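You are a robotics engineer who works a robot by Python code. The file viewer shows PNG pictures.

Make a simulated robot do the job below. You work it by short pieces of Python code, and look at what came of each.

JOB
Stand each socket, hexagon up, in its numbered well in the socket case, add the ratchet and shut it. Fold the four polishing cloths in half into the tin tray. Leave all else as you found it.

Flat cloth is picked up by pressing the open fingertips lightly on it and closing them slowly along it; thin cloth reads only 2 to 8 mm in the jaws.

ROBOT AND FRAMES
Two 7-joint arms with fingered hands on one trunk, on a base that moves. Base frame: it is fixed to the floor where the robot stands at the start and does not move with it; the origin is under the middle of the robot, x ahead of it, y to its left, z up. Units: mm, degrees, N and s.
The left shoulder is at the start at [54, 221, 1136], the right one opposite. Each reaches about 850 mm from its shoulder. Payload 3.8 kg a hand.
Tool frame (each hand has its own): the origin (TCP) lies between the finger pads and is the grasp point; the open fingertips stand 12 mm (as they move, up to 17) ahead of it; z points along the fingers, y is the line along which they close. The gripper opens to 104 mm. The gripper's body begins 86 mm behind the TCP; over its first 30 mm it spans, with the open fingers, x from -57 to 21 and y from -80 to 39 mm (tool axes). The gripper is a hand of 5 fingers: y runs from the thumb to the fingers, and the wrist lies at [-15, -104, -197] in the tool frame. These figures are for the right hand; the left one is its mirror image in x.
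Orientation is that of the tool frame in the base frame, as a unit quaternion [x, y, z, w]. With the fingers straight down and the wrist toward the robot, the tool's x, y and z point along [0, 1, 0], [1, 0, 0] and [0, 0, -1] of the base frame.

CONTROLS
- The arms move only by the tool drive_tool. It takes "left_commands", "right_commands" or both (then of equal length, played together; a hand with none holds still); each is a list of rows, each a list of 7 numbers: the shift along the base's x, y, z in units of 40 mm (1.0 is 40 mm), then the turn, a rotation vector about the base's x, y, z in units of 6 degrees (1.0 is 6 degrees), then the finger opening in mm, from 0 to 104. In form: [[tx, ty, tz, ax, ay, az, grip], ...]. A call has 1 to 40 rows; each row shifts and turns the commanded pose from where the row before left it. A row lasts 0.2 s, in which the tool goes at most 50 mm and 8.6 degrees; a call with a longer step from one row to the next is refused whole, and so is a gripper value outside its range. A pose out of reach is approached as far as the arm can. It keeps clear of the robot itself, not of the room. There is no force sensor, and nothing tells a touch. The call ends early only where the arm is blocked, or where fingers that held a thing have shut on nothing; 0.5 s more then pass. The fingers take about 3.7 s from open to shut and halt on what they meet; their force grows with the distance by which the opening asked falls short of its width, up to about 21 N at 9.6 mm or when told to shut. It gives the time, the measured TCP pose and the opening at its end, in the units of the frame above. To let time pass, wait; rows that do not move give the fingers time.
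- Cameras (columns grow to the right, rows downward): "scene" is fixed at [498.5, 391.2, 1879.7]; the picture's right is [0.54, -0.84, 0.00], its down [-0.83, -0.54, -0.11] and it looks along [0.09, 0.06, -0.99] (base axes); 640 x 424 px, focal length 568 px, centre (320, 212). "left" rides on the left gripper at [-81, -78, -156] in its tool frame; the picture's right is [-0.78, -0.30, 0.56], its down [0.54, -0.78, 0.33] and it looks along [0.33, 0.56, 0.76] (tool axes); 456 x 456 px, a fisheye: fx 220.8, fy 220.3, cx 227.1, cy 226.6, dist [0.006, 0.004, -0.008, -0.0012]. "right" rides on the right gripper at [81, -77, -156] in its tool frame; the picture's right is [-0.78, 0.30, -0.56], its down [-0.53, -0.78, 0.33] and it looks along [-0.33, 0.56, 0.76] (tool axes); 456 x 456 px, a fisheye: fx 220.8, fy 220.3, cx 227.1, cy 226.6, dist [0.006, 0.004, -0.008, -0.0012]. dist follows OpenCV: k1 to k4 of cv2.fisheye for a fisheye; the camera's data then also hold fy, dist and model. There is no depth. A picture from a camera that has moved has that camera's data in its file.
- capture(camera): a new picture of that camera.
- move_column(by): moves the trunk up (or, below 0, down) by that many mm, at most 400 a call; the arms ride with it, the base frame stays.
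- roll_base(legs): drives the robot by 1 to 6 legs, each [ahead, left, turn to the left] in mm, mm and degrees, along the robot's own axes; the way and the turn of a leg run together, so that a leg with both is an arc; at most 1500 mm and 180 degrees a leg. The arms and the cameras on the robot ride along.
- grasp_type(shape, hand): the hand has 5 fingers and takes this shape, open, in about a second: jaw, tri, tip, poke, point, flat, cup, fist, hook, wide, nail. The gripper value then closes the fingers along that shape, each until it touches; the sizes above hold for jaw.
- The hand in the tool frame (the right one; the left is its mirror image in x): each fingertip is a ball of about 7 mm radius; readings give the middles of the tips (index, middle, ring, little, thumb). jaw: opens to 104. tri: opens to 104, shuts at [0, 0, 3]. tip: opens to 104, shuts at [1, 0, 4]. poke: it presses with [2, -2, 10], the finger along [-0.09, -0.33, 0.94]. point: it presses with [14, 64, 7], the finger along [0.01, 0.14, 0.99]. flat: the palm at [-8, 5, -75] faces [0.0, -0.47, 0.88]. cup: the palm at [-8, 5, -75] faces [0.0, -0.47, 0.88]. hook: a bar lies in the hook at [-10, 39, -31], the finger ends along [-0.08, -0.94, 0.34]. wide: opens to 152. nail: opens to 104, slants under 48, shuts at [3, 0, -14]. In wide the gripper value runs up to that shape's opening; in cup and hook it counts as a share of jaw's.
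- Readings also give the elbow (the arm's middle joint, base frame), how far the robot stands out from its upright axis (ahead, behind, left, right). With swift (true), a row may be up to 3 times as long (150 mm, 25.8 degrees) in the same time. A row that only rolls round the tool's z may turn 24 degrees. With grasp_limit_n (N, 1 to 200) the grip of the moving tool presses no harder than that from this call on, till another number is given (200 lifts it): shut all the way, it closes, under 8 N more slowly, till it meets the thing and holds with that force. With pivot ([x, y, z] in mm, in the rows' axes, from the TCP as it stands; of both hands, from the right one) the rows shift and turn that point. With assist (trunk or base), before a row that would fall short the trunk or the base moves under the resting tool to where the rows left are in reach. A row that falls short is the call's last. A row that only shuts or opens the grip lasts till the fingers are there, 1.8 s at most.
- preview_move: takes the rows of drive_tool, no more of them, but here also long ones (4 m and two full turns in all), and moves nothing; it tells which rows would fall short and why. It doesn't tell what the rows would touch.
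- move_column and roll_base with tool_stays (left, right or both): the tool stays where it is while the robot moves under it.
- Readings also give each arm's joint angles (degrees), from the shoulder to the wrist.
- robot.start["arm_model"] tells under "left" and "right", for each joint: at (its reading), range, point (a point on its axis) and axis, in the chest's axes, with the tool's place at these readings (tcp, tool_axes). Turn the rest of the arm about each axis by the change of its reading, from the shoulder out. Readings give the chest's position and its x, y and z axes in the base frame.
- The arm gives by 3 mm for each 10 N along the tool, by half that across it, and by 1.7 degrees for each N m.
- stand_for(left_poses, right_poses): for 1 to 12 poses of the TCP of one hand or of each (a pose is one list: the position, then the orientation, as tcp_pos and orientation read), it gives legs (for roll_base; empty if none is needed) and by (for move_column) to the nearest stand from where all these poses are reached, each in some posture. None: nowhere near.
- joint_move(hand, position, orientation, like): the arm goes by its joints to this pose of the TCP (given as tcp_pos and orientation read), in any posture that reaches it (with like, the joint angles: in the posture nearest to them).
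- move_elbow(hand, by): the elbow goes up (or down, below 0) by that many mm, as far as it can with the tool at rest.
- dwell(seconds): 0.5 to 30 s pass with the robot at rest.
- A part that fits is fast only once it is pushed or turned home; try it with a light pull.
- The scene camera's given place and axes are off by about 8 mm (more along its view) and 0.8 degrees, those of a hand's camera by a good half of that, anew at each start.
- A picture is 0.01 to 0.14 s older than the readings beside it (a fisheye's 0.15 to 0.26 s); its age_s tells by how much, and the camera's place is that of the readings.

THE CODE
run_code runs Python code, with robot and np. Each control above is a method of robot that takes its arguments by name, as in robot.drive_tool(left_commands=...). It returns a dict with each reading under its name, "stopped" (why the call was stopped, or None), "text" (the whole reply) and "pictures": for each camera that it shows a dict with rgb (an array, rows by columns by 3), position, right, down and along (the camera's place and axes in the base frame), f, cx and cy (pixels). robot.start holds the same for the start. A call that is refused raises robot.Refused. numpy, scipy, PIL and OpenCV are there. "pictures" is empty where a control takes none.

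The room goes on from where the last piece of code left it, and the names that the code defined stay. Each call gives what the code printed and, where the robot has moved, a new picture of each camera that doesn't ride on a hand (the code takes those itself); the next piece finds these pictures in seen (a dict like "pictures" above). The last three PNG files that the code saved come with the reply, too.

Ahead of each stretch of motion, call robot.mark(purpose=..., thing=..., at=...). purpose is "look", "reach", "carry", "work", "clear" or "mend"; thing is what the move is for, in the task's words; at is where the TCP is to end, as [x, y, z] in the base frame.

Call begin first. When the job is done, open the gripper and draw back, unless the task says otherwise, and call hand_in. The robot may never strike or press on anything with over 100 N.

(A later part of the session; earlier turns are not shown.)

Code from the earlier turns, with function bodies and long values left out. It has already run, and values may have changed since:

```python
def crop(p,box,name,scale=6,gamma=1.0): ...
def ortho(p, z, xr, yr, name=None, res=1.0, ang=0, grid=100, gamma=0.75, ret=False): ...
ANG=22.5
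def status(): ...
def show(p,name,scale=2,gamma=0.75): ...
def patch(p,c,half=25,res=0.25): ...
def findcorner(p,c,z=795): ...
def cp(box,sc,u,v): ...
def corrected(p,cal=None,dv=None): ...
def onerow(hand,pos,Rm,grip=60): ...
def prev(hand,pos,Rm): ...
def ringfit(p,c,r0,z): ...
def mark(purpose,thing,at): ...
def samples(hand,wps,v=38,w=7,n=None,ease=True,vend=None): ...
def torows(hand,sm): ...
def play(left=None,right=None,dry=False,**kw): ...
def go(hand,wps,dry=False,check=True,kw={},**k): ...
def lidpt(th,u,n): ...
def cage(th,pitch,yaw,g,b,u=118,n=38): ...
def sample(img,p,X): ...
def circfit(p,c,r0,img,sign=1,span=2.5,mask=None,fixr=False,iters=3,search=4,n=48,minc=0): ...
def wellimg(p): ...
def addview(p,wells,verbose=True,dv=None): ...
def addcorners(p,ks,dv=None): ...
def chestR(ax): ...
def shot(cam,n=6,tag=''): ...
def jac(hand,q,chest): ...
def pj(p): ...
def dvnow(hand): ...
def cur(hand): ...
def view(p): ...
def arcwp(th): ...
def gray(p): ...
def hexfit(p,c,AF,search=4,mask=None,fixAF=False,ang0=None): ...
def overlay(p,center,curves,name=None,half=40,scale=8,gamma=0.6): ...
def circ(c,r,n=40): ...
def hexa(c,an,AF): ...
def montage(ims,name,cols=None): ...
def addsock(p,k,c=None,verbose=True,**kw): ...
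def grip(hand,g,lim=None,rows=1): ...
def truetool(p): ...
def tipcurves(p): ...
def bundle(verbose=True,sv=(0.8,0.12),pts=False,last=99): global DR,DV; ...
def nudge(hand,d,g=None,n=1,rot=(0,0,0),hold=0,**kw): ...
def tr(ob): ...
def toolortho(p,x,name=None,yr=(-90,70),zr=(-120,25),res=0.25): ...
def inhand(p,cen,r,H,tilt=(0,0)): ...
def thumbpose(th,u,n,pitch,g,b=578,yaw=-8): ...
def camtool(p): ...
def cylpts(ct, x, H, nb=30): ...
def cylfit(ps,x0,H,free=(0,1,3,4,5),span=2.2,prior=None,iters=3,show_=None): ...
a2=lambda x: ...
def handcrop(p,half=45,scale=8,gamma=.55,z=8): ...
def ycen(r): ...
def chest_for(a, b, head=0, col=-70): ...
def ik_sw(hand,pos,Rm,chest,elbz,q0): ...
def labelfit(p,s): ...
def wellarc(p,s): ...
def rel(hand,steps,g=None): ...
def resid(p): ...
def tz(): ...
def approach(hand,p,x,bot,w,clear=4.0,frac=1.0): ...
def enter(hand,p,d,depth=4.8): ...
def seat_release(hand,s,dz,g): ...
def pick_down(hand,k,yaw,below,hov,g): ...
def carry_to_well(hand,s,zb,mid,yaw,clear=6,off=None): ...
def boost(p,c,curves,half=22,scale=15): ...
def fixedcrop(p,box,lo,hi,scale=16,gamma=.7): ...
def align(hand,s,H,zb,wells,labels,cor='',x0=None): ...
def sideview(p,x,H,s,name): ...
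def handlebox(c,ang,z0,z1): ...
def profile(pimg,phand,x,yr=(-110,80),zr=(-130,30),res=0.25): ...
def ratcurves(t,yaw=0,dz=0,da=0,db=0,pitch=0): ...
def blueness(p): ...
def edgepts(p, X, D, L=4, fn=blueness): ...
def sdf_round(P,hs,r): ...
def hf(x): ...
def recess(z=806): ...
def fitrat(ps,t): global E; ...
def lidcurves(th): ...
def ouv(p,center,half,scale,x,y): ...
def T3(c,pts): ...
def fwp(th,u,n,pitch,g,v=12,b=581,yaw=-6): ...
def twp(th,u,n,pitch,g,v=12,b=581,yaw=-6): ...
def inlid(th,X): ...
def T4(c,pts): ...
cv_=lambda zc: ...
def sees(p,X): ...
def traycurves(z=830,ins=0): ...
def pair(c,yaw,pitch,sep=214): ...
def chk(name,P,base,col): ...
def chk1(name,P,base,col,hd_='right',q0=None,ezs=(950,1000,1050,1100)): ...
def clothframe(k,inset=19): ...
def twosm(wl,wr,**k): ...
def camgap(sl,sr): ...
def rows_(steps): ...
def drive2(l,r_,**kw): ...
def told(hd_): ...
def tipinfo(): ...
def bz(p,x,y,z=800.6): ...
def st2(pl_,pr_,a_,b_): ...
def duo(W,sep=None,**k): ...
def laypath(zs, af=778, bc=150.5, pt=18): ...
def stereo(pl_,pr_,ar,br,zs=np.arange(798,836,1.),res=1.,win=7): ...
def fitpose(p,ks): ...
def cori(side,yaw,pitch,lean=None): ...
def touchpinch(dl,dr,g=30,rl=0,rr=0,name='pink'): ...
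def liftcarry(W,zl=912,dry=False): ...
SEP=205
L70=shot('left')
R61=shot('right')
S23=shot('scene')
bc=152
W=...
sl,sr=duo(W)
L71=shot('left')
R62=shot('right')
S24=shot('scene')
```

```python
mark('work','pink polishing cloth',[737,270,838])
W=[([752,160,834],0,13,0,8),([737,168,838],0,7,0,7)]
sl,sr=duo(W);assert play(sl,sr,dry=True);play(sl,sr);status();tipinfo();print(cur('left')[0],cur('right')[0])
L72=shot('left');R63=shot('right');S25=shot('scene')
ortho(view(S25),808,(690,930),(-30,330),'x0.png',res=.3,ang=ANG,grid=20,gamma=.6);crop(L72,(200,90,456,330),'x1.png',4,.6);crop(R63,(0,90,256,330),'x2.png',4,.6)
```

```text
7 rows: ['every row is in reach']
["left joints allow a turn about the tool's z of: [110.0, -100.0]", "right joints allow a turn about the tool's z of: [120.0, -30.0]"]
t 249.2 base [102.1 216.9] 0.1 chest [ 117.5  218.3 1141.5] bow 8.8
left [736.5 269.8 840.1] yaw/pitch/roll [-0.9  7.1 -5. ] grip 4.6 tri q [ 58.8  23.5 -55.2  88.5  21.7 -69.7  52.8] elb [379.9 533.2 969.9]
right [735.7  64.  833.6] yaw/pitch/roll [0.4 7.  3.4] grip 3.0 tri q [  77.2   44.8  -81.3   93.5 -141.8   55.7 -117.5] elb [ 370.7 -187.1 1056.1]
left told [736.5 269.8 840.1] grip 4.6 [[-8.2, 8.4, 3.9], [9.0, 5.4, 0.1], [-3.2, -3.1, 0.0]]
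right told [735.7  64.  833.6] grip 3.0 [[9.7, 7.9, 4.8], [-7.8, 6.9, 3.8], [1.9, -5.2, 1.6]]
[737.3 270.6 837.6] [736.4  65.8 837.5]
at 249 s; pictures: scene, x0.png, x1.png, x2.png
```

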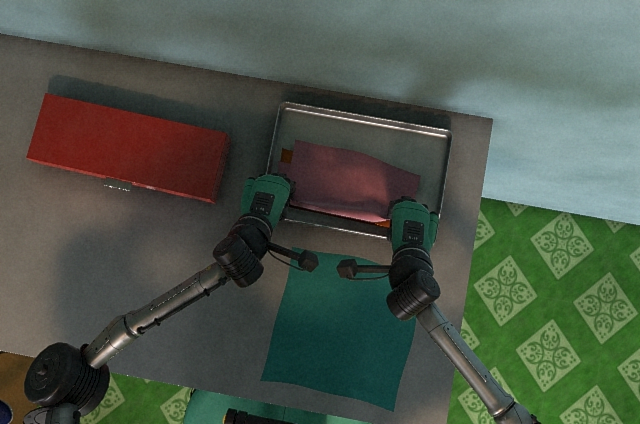

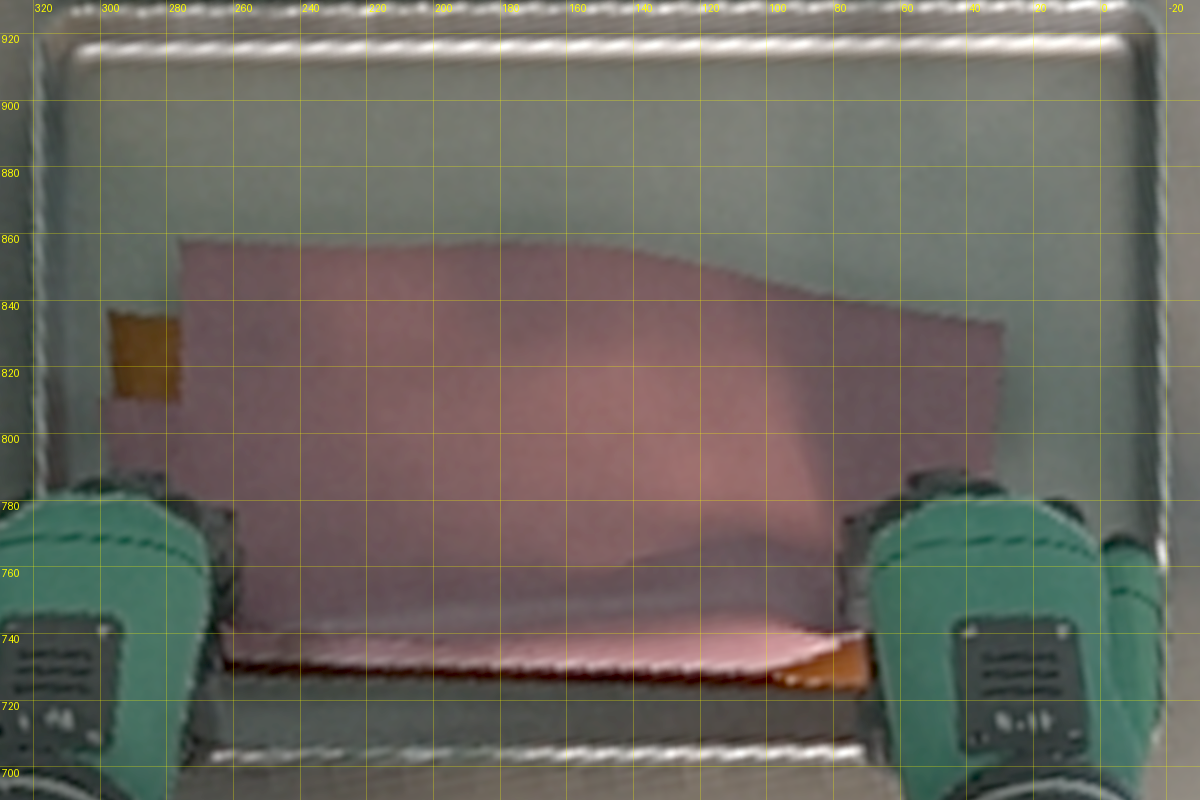

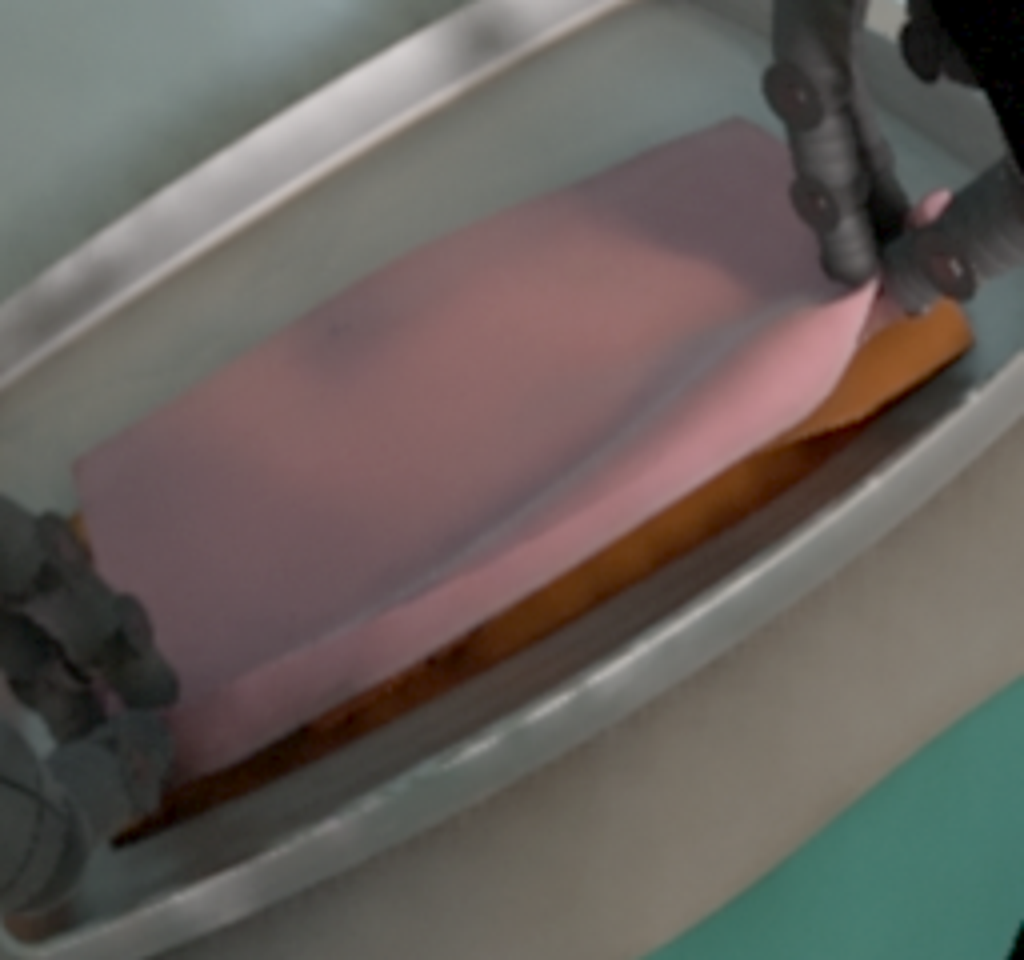

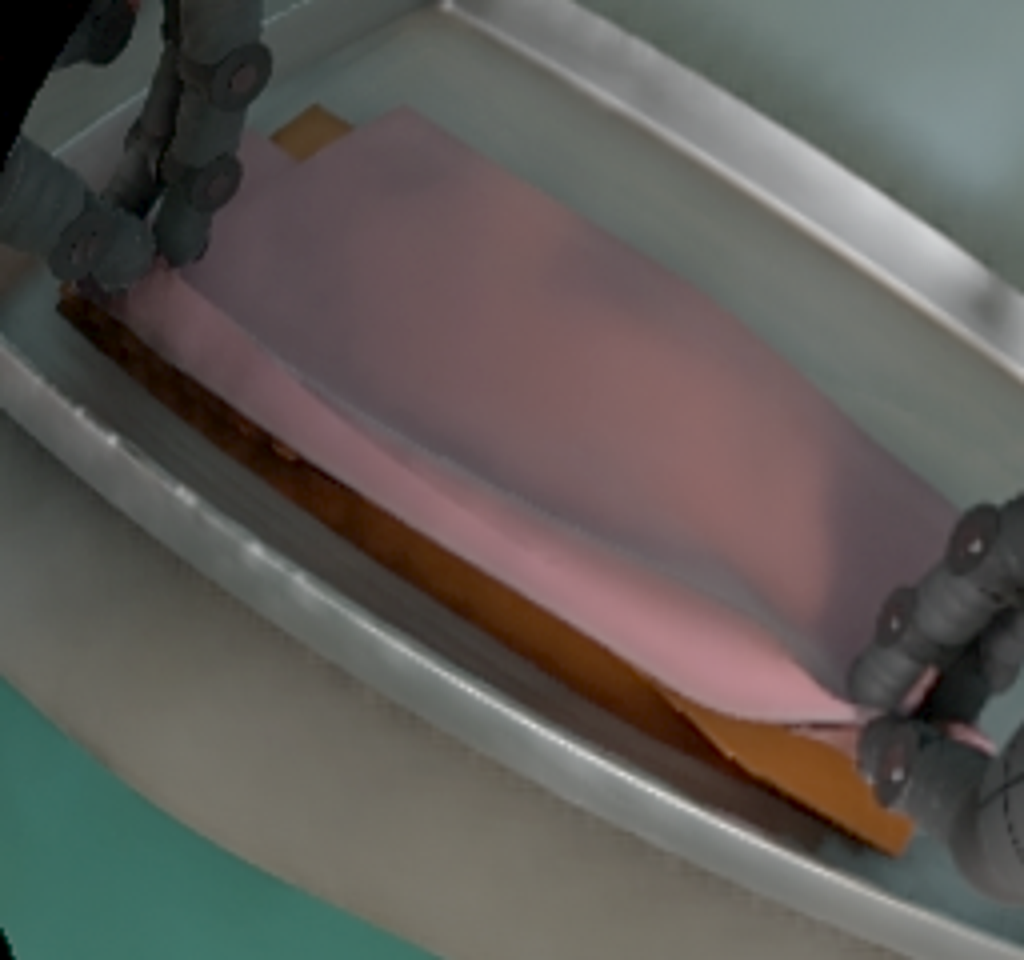

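```python
mark('mend','pink polishing cloth',[850,258,965])
W=[([752,166,870],0,9,0,14),([785,162,915],0,12,0,18),([825,157,950],0,15,0,20),([858,155,964],0,18,0,16)]
sl,sr=duo(W);assert play(sl,sr,dry=True);play(sl,sr);status();tipinfo();print(cur('left')[0],cur('right')[0])
L73=shot('left');R64=shot('right');S26=shot('scene')
ortho(view(S26),806,(690,930),(-30,330),'y0.png',res=.3,ang=ANG,grid=20,gamma=.6);crop(L73,(200,120,456,456),'y1.png',4,.6);crop(R64,(0,120,256,456),'y2.png',4,.6)
```

```text
13 rows: ['every row is in reach']
["left joints allow a turn about the tool's z of: [60.0, -50.0]", "right joints allow a turn about the tool's z of: [80.0, -20.0]"]
t 252.3 base [102.1 216.9] 0.1 chest [ 117.5  218.4 1142.1] bow 8.8
left [858.  257.1 966.4] yaw/pitch/roll [-1.6 18.2 -4.3] grip 4.6 tri q [ 76.9  10.4 -52.1  61.9  21.8 -60.6  43.4] elb [ 433.2  468.9 1043.8]
right [858.   51.4 959.5] yaw/pitch/roll [ 1.4 17.8  4.2] grip 3.0 tri q [  88.3   33.8  -76.3   69.7 -134.2   48.5 -132.9] elb [ 412.7 -140.5 1096. ]
left told [858.  257.1 966.4] grip 4.6 [[-8.2, 8.4, 3.9], [9.0, 5.4, 0.1], [-3.2, -3.1, 0.0]]
right told [858.   51.4 959.5] grip 3.0 [[9.7, 7.9, 4.8], [-7.8, 6.9, 3.8], [1.9, -5.2, 1.6]]
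[858.6 258.1 963.6] [858.3  53.3 964.4]
at 254 s; pictures: scene, y0.png, y1.png, y2.png
```

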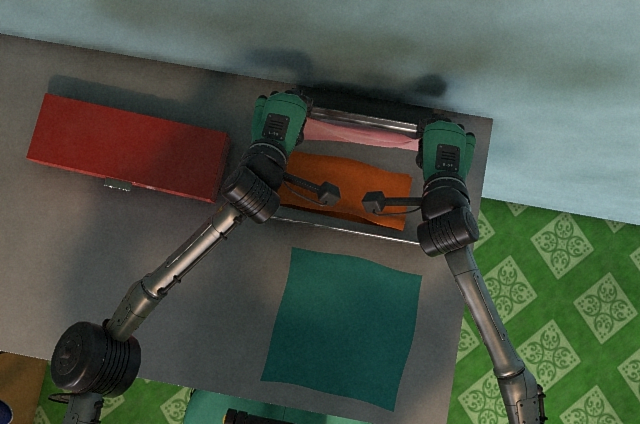

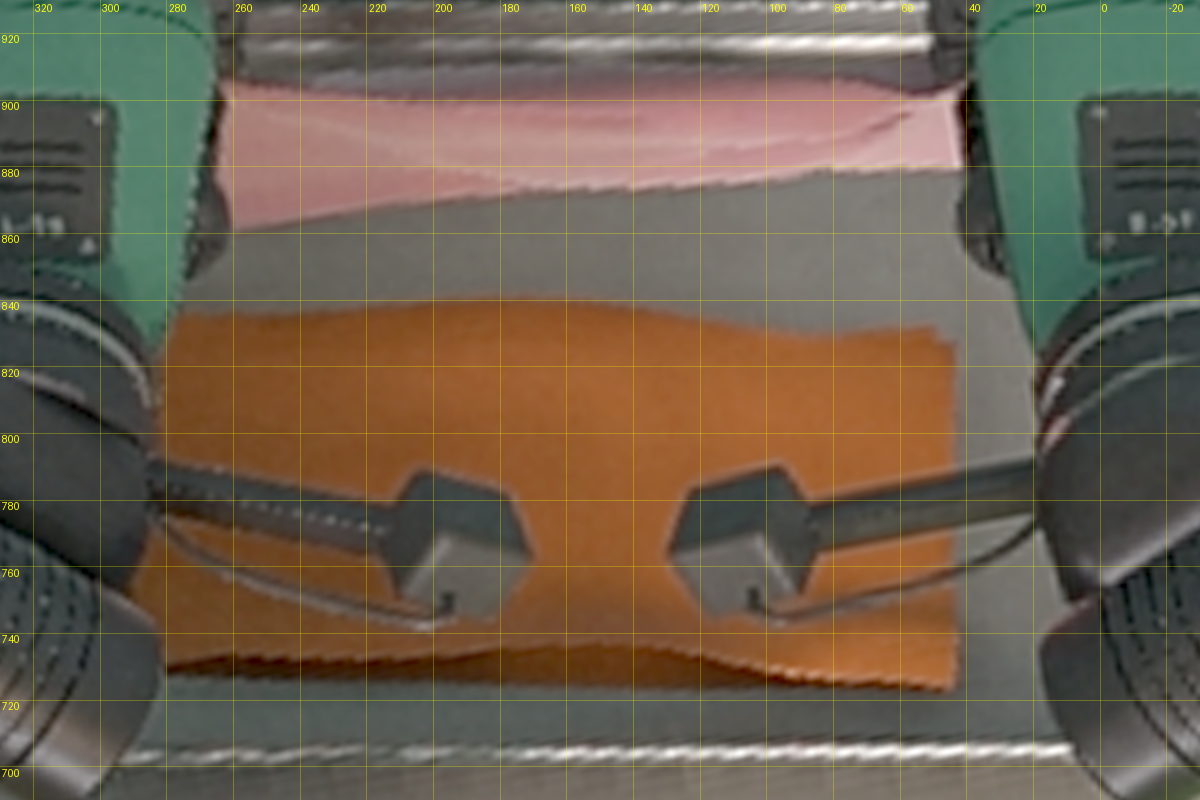

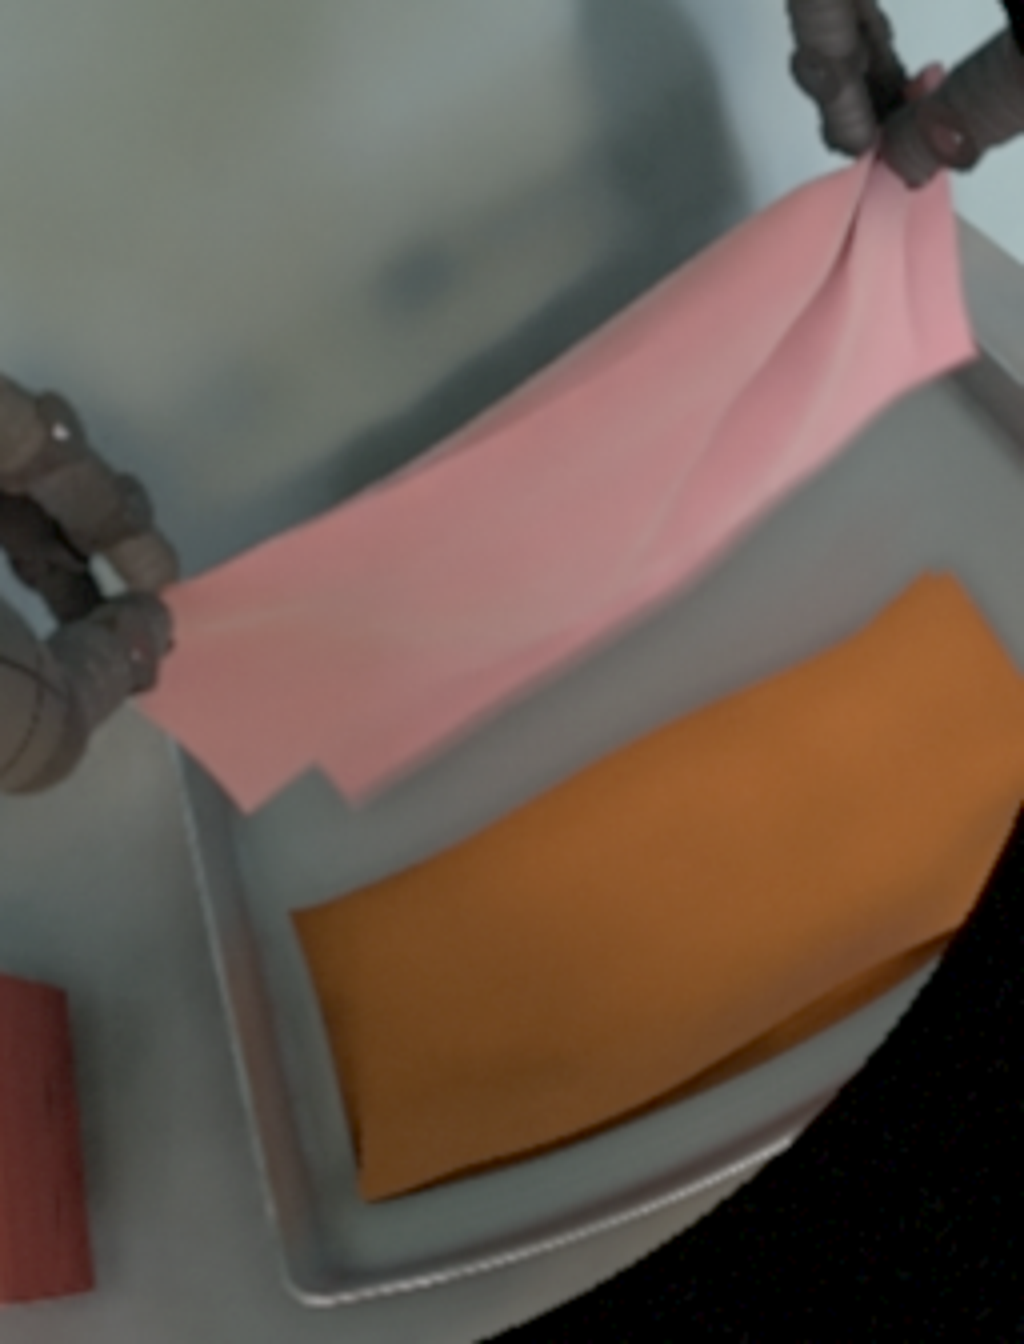

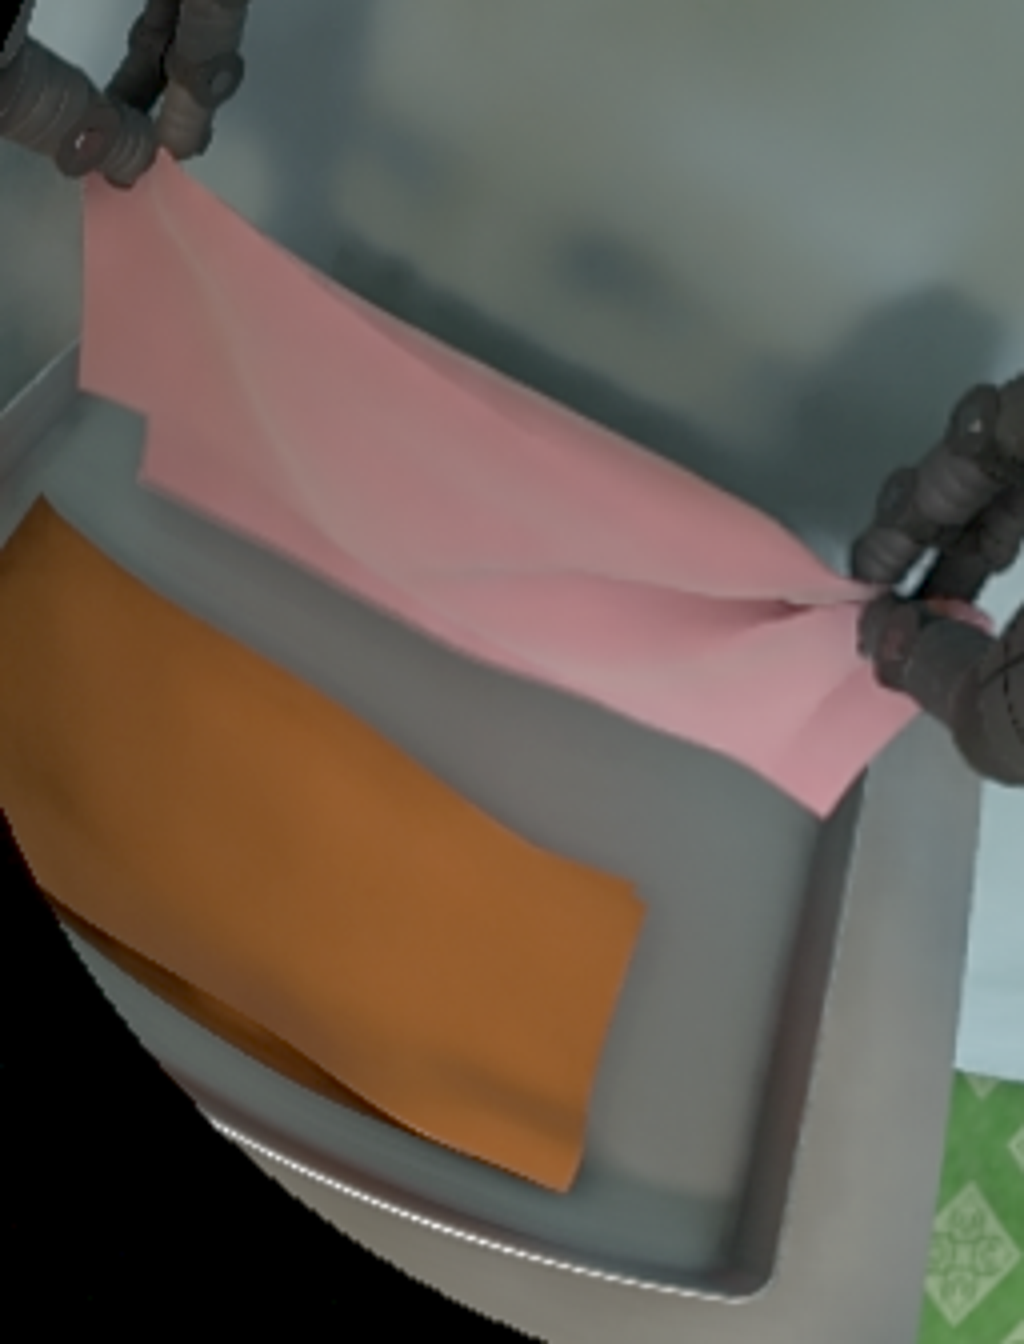

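```python
def st4(pl_,pr_,bl,br,sc,a_,b_): return tr([(view(pl_),*cp(bl,sc,*a_)),(view(pr_),*cp(br,sc,*b_))])
bl,br=(200,120),(0,120)
for n_,a_,b_ in(('far L',(356,806),(138,482)),('near L',(247,814),(79,388)),('cross',(315,764),(147,414)),('near R',(976,353),(825,819)),('orange far L',(291,911),(42,493)),('orange far R1',(926,571),(634,883)),('orange far R2',(949,572),(647,904))): print(n_,st4(L73,R64,bl,br,4,a_,b_))
crop(S26,(270,85,470,175),'z1.png',7,.6)
```

```text
far L (array([855. , 258.1, 828.4]), [0.6, 0.6])
near L (array([857.3, 286.4, 851.6]), [0.8, 0.8])
cross (array([864.9, 260.6, 851.2]), [0.1, 0.1])
near R (array([855.5,  14.6, 864.3]), [0.7, 0.7])
orange far L (array([837.6, 298.4, 803.2]), [0.3, 0.3])
orange far R1 (array([832.1,  49.9, 802.8]), [0.4, 0.4])
orange far R2 (array([825.9,  44. , 805. ]), [0.2, 0.2])
at 254 s; pictures: z1.png
```

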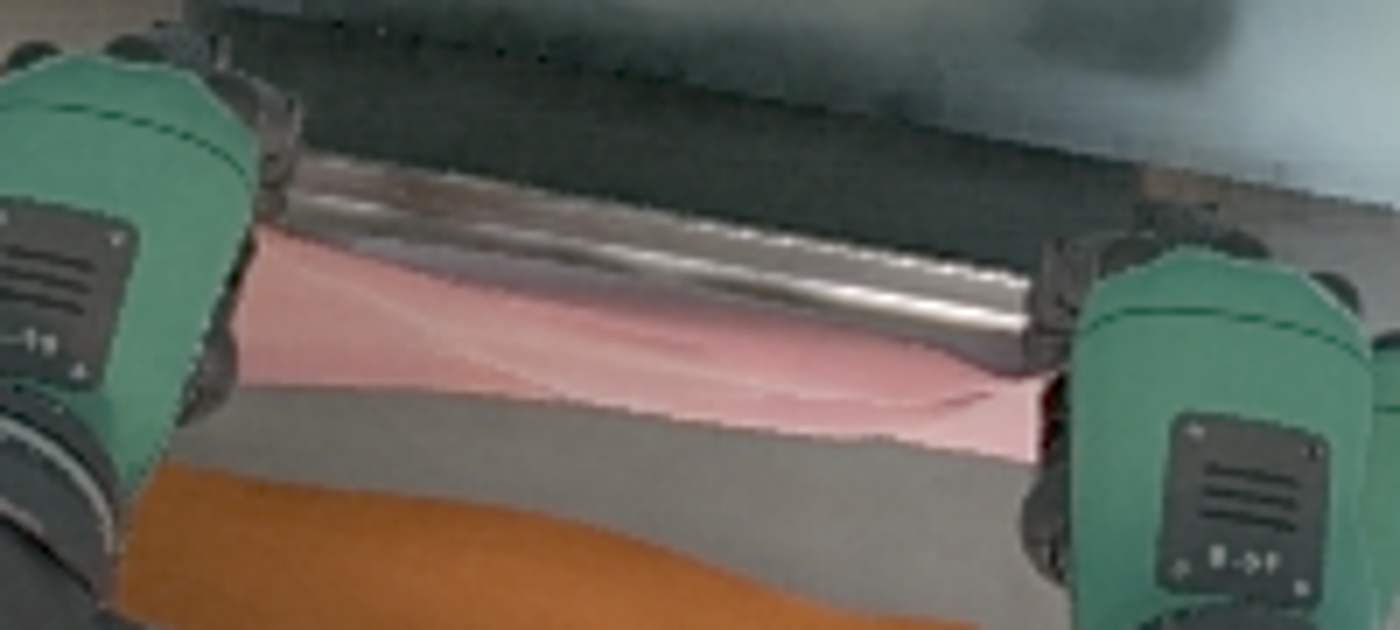

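```python
def duo2(W,**k):
    # W: (left pos, right-minus-left offset in a and z, pitch, grip, speed)
    wl=[];wr=[]
    for pl,(da,dz),pt,g,v in W:
        db=np.sqrt(SEP**2-da**2-dz**2);yaw=np.degrees(np.arctan2(da,db));pl=np.array(pl,float)
        wl.append((pl,cori('left',yaw,pt),g,v));wr.append((pl+[da,-db,dz],cori('right',yaw,pt),g,v))
    return twosm(wl,wr,**k)
W=[([800,268,966],(0,-7),16,0,22),([758,272.5,957],(0,-13),14,0,14),([755,272.5,943],(0,-13),14,0,7),([758,260,931],(0,-13),14,0,8),([762,249,923],(0,-13),14,0,7)]
sl,sr=duo2(W);assert play(sl,sr,dry=True)
mark('mend','pink polishing cloth',[862,249,830])
play(sl,sr);status();print(cur('left')[0],cur('right')[0])
L74=shot('left');R65=shot('right');S27=shot('scene')
crop(L74,(200,120,456,400),'a1.png',4,.6);crop(R65,(0,120,256,400),'a2.png',4,.6);crop(S27,(250,90,470,250),'a0.png',5,.6)
```

```text
14 rows: ['every row is in reach']
["left joints allow a turn about the tool's z of: [110.0, -100.0]", "right joints allow a turn about the tool's z of: [130.0, -30.0]"]
t 256.7 base [102.1 216.9] 0.1 chest [ 117.4  218.1 1141.1] bow 8.9
left [761.1 248.1 925.6] yaw/pitch/roll [-1.2 14.1 -4.9] grip 4.6 tri q [ 66.6  20.3 -54.9  88.8  20.1 -73.3  53.7] elb [404.4 519.  999.1]
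right [760.8  41.7 905.4] yaw/pitch/roll [ 1.  13.9  3.6] grip 3.0 tri q [  81.6   48.6  -78.1   95.8 -141.1   54.8 -120.1] elb [ 364.2 -202.7 1077. ]
[762.2 248.9 923.3] [761.1  43.5 909.4]
at 257 s; pictures: scene, a1.png, a2.png, a0.png
```

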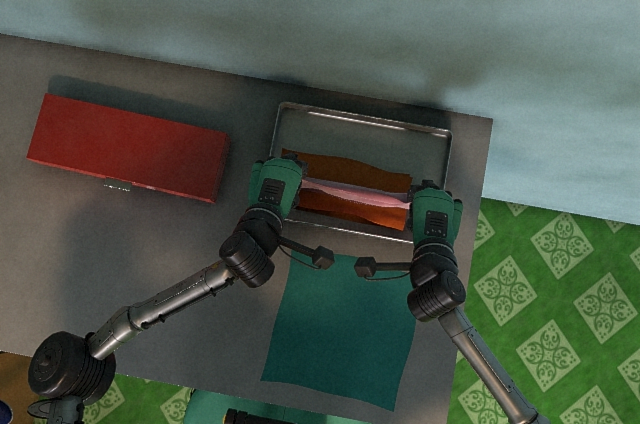

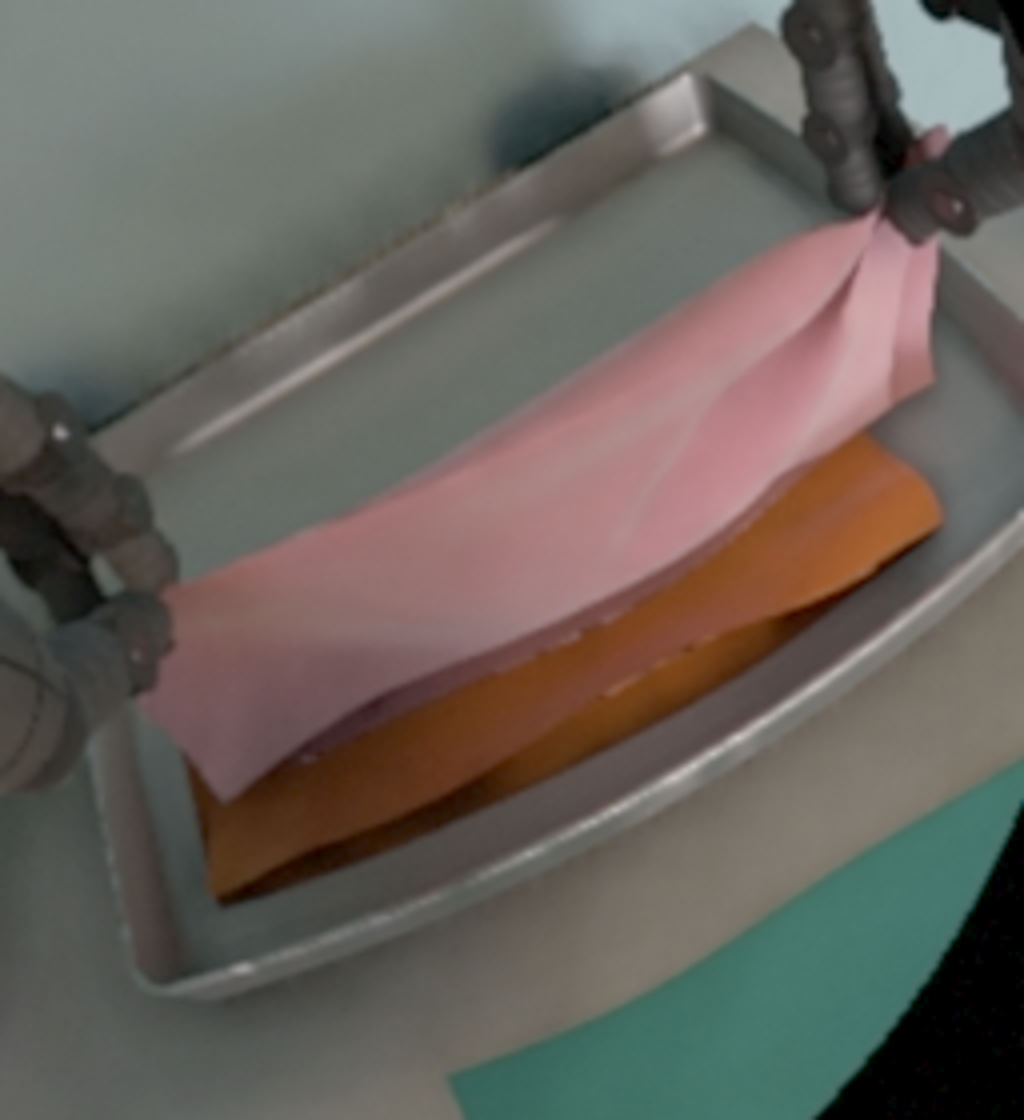

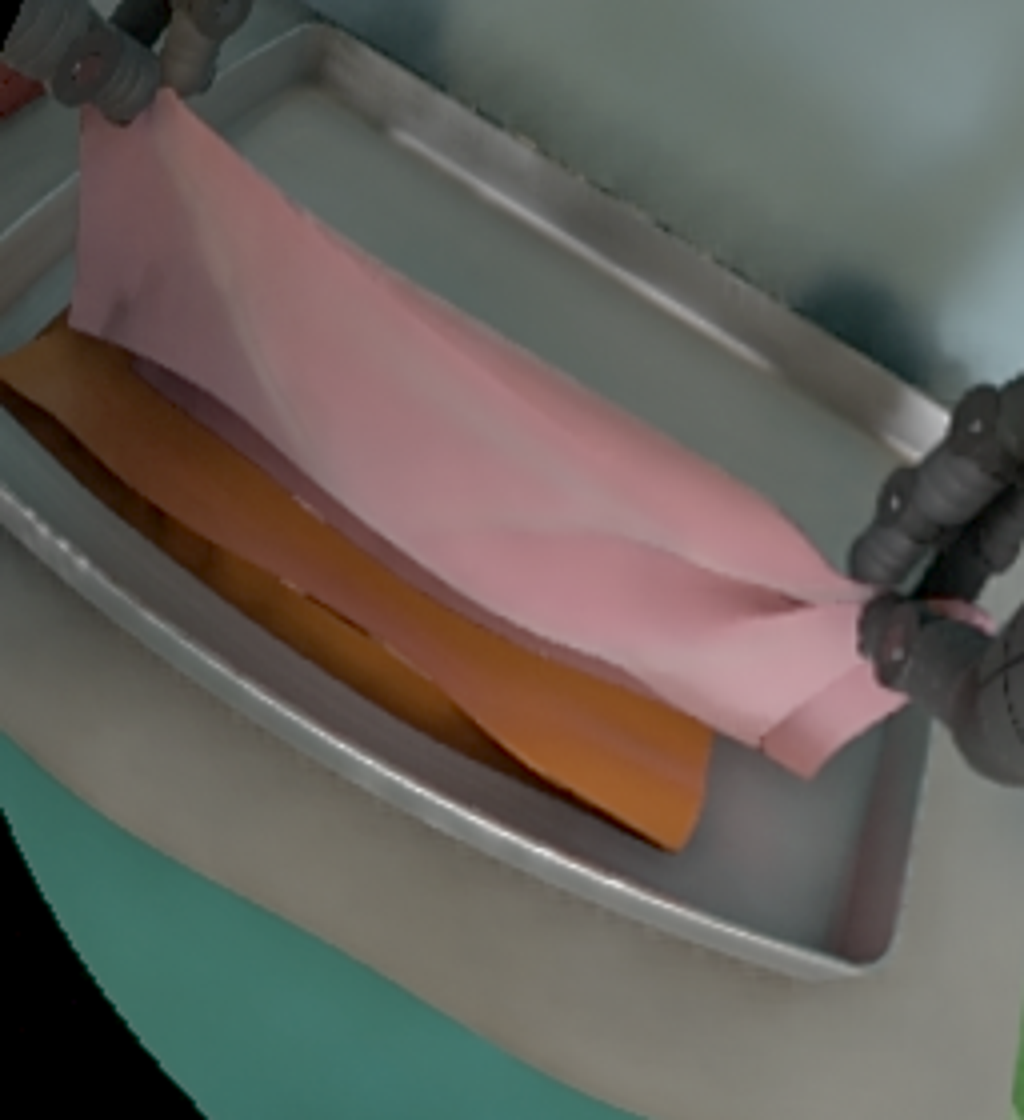

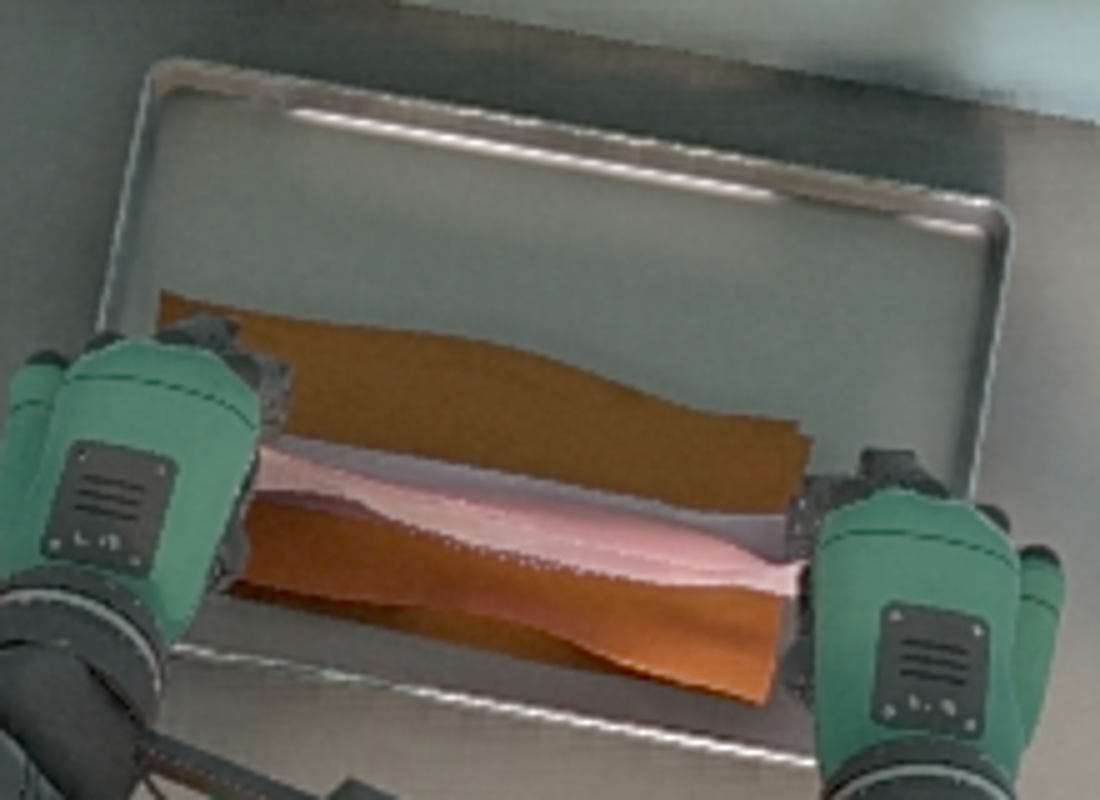

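```python
for n_,a_,b_ in(('far L',(283,768),(131,368)),('near L',(225,803),(68,328)),('far R',(937,381),(808,778)),('near R',(890,407),(762,750))): print(n_,st4(L74,R65,bl,br,4,a_,b_))
montage([overlay(view(p),c_,[],half=22,scale=12,gamma=.5) for c_ in([760,270,812],[760,35,810]) for p in(L74,R65)],'b1.png',cols=2)
```

```text
far L (array([771.1, 266.7, 793.1]), [0.7, 0.7])
near L (array([758. , 281.3, 815.1]), [1.1, 1.1])
far R (array([761.6,  13.2, 811.1]), [0.3, 0.3])
near R (array([772.4,  23.7, 793.2]), [0.4, 0.4])
at 257 s; pictures: b1.png
```

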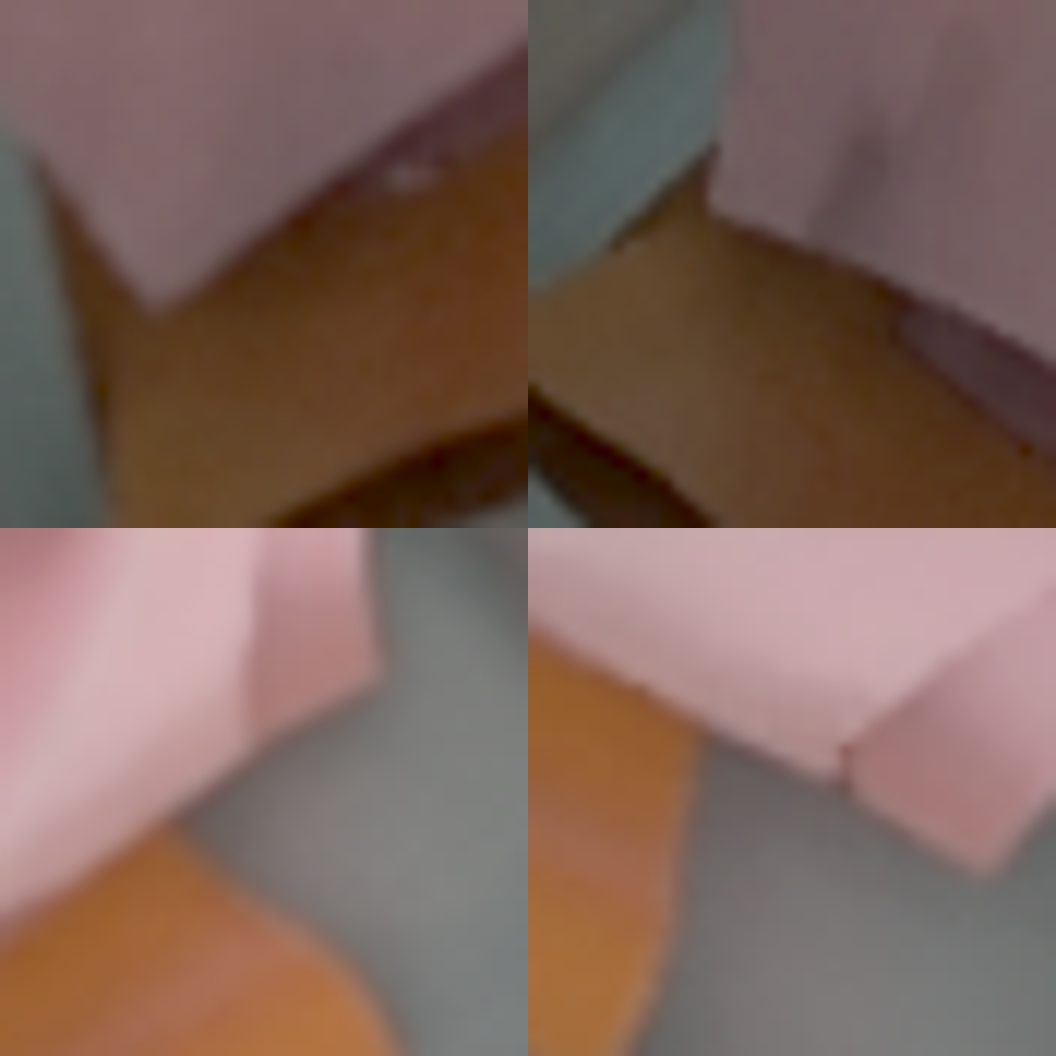

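```python
W=[([785,250,908],(0,-13),16,0,12),([815,251,880],(0,-13),18,0,14),([845,252,848],(-5,-8),18,0,13),([863,253,829],(-12,-2),18,0,8)]
sl,sr=duo2(W);assert play(sl,sr,dry=True)
play(sl,sr);status();print(cur('left')[0],cur('right')[0])
L75=shot('left');R66=shot('right');S28=shot('scene')
crop(L75,(200,120,456,456),'c1.png',4,.6);crop(R66,(0,120,256,456),'c2.png',4,.6);ortho(view(S28),810,(690,930),(-30,330),'c0.png',res=.3,ang=ANG,grid=20,gamma=.6)
```

```text
14 rows: ['every row is in reach']
["left joints allow a turn about the tool's z of: [20.0, -40.0]", "right joints allow a turn about the tool's z of: [70.0, -20.0]"]
t 260.0 base [102.1 216.9] 0.1 chest [ 117.4  218.2 1141.1] bow 8.9
left [861.7 251.9 832.7] yaw/pitch/roll [-5.2 17.8 -4.6] grip 4.6 tri q [ 69.    7.9 -56.8  50.5  18.9 -42.5  44.4] elb [ 418.2  455.9 1004.2]
right [851.1  46.6 823.2] yaw/pitch/roll [-2.4 18.   3.9] grip 3.0 tri q [  76.7   30.6  -79.8   64.4 -151.3   39.6 -117.5] elb [ 405.5 -126.8 1040.2]
[861.6 252.8 829.8] [852.5  48.4 827.9]
at 260 s; pictures: scene, c1.png, c2.png, c0.png
```

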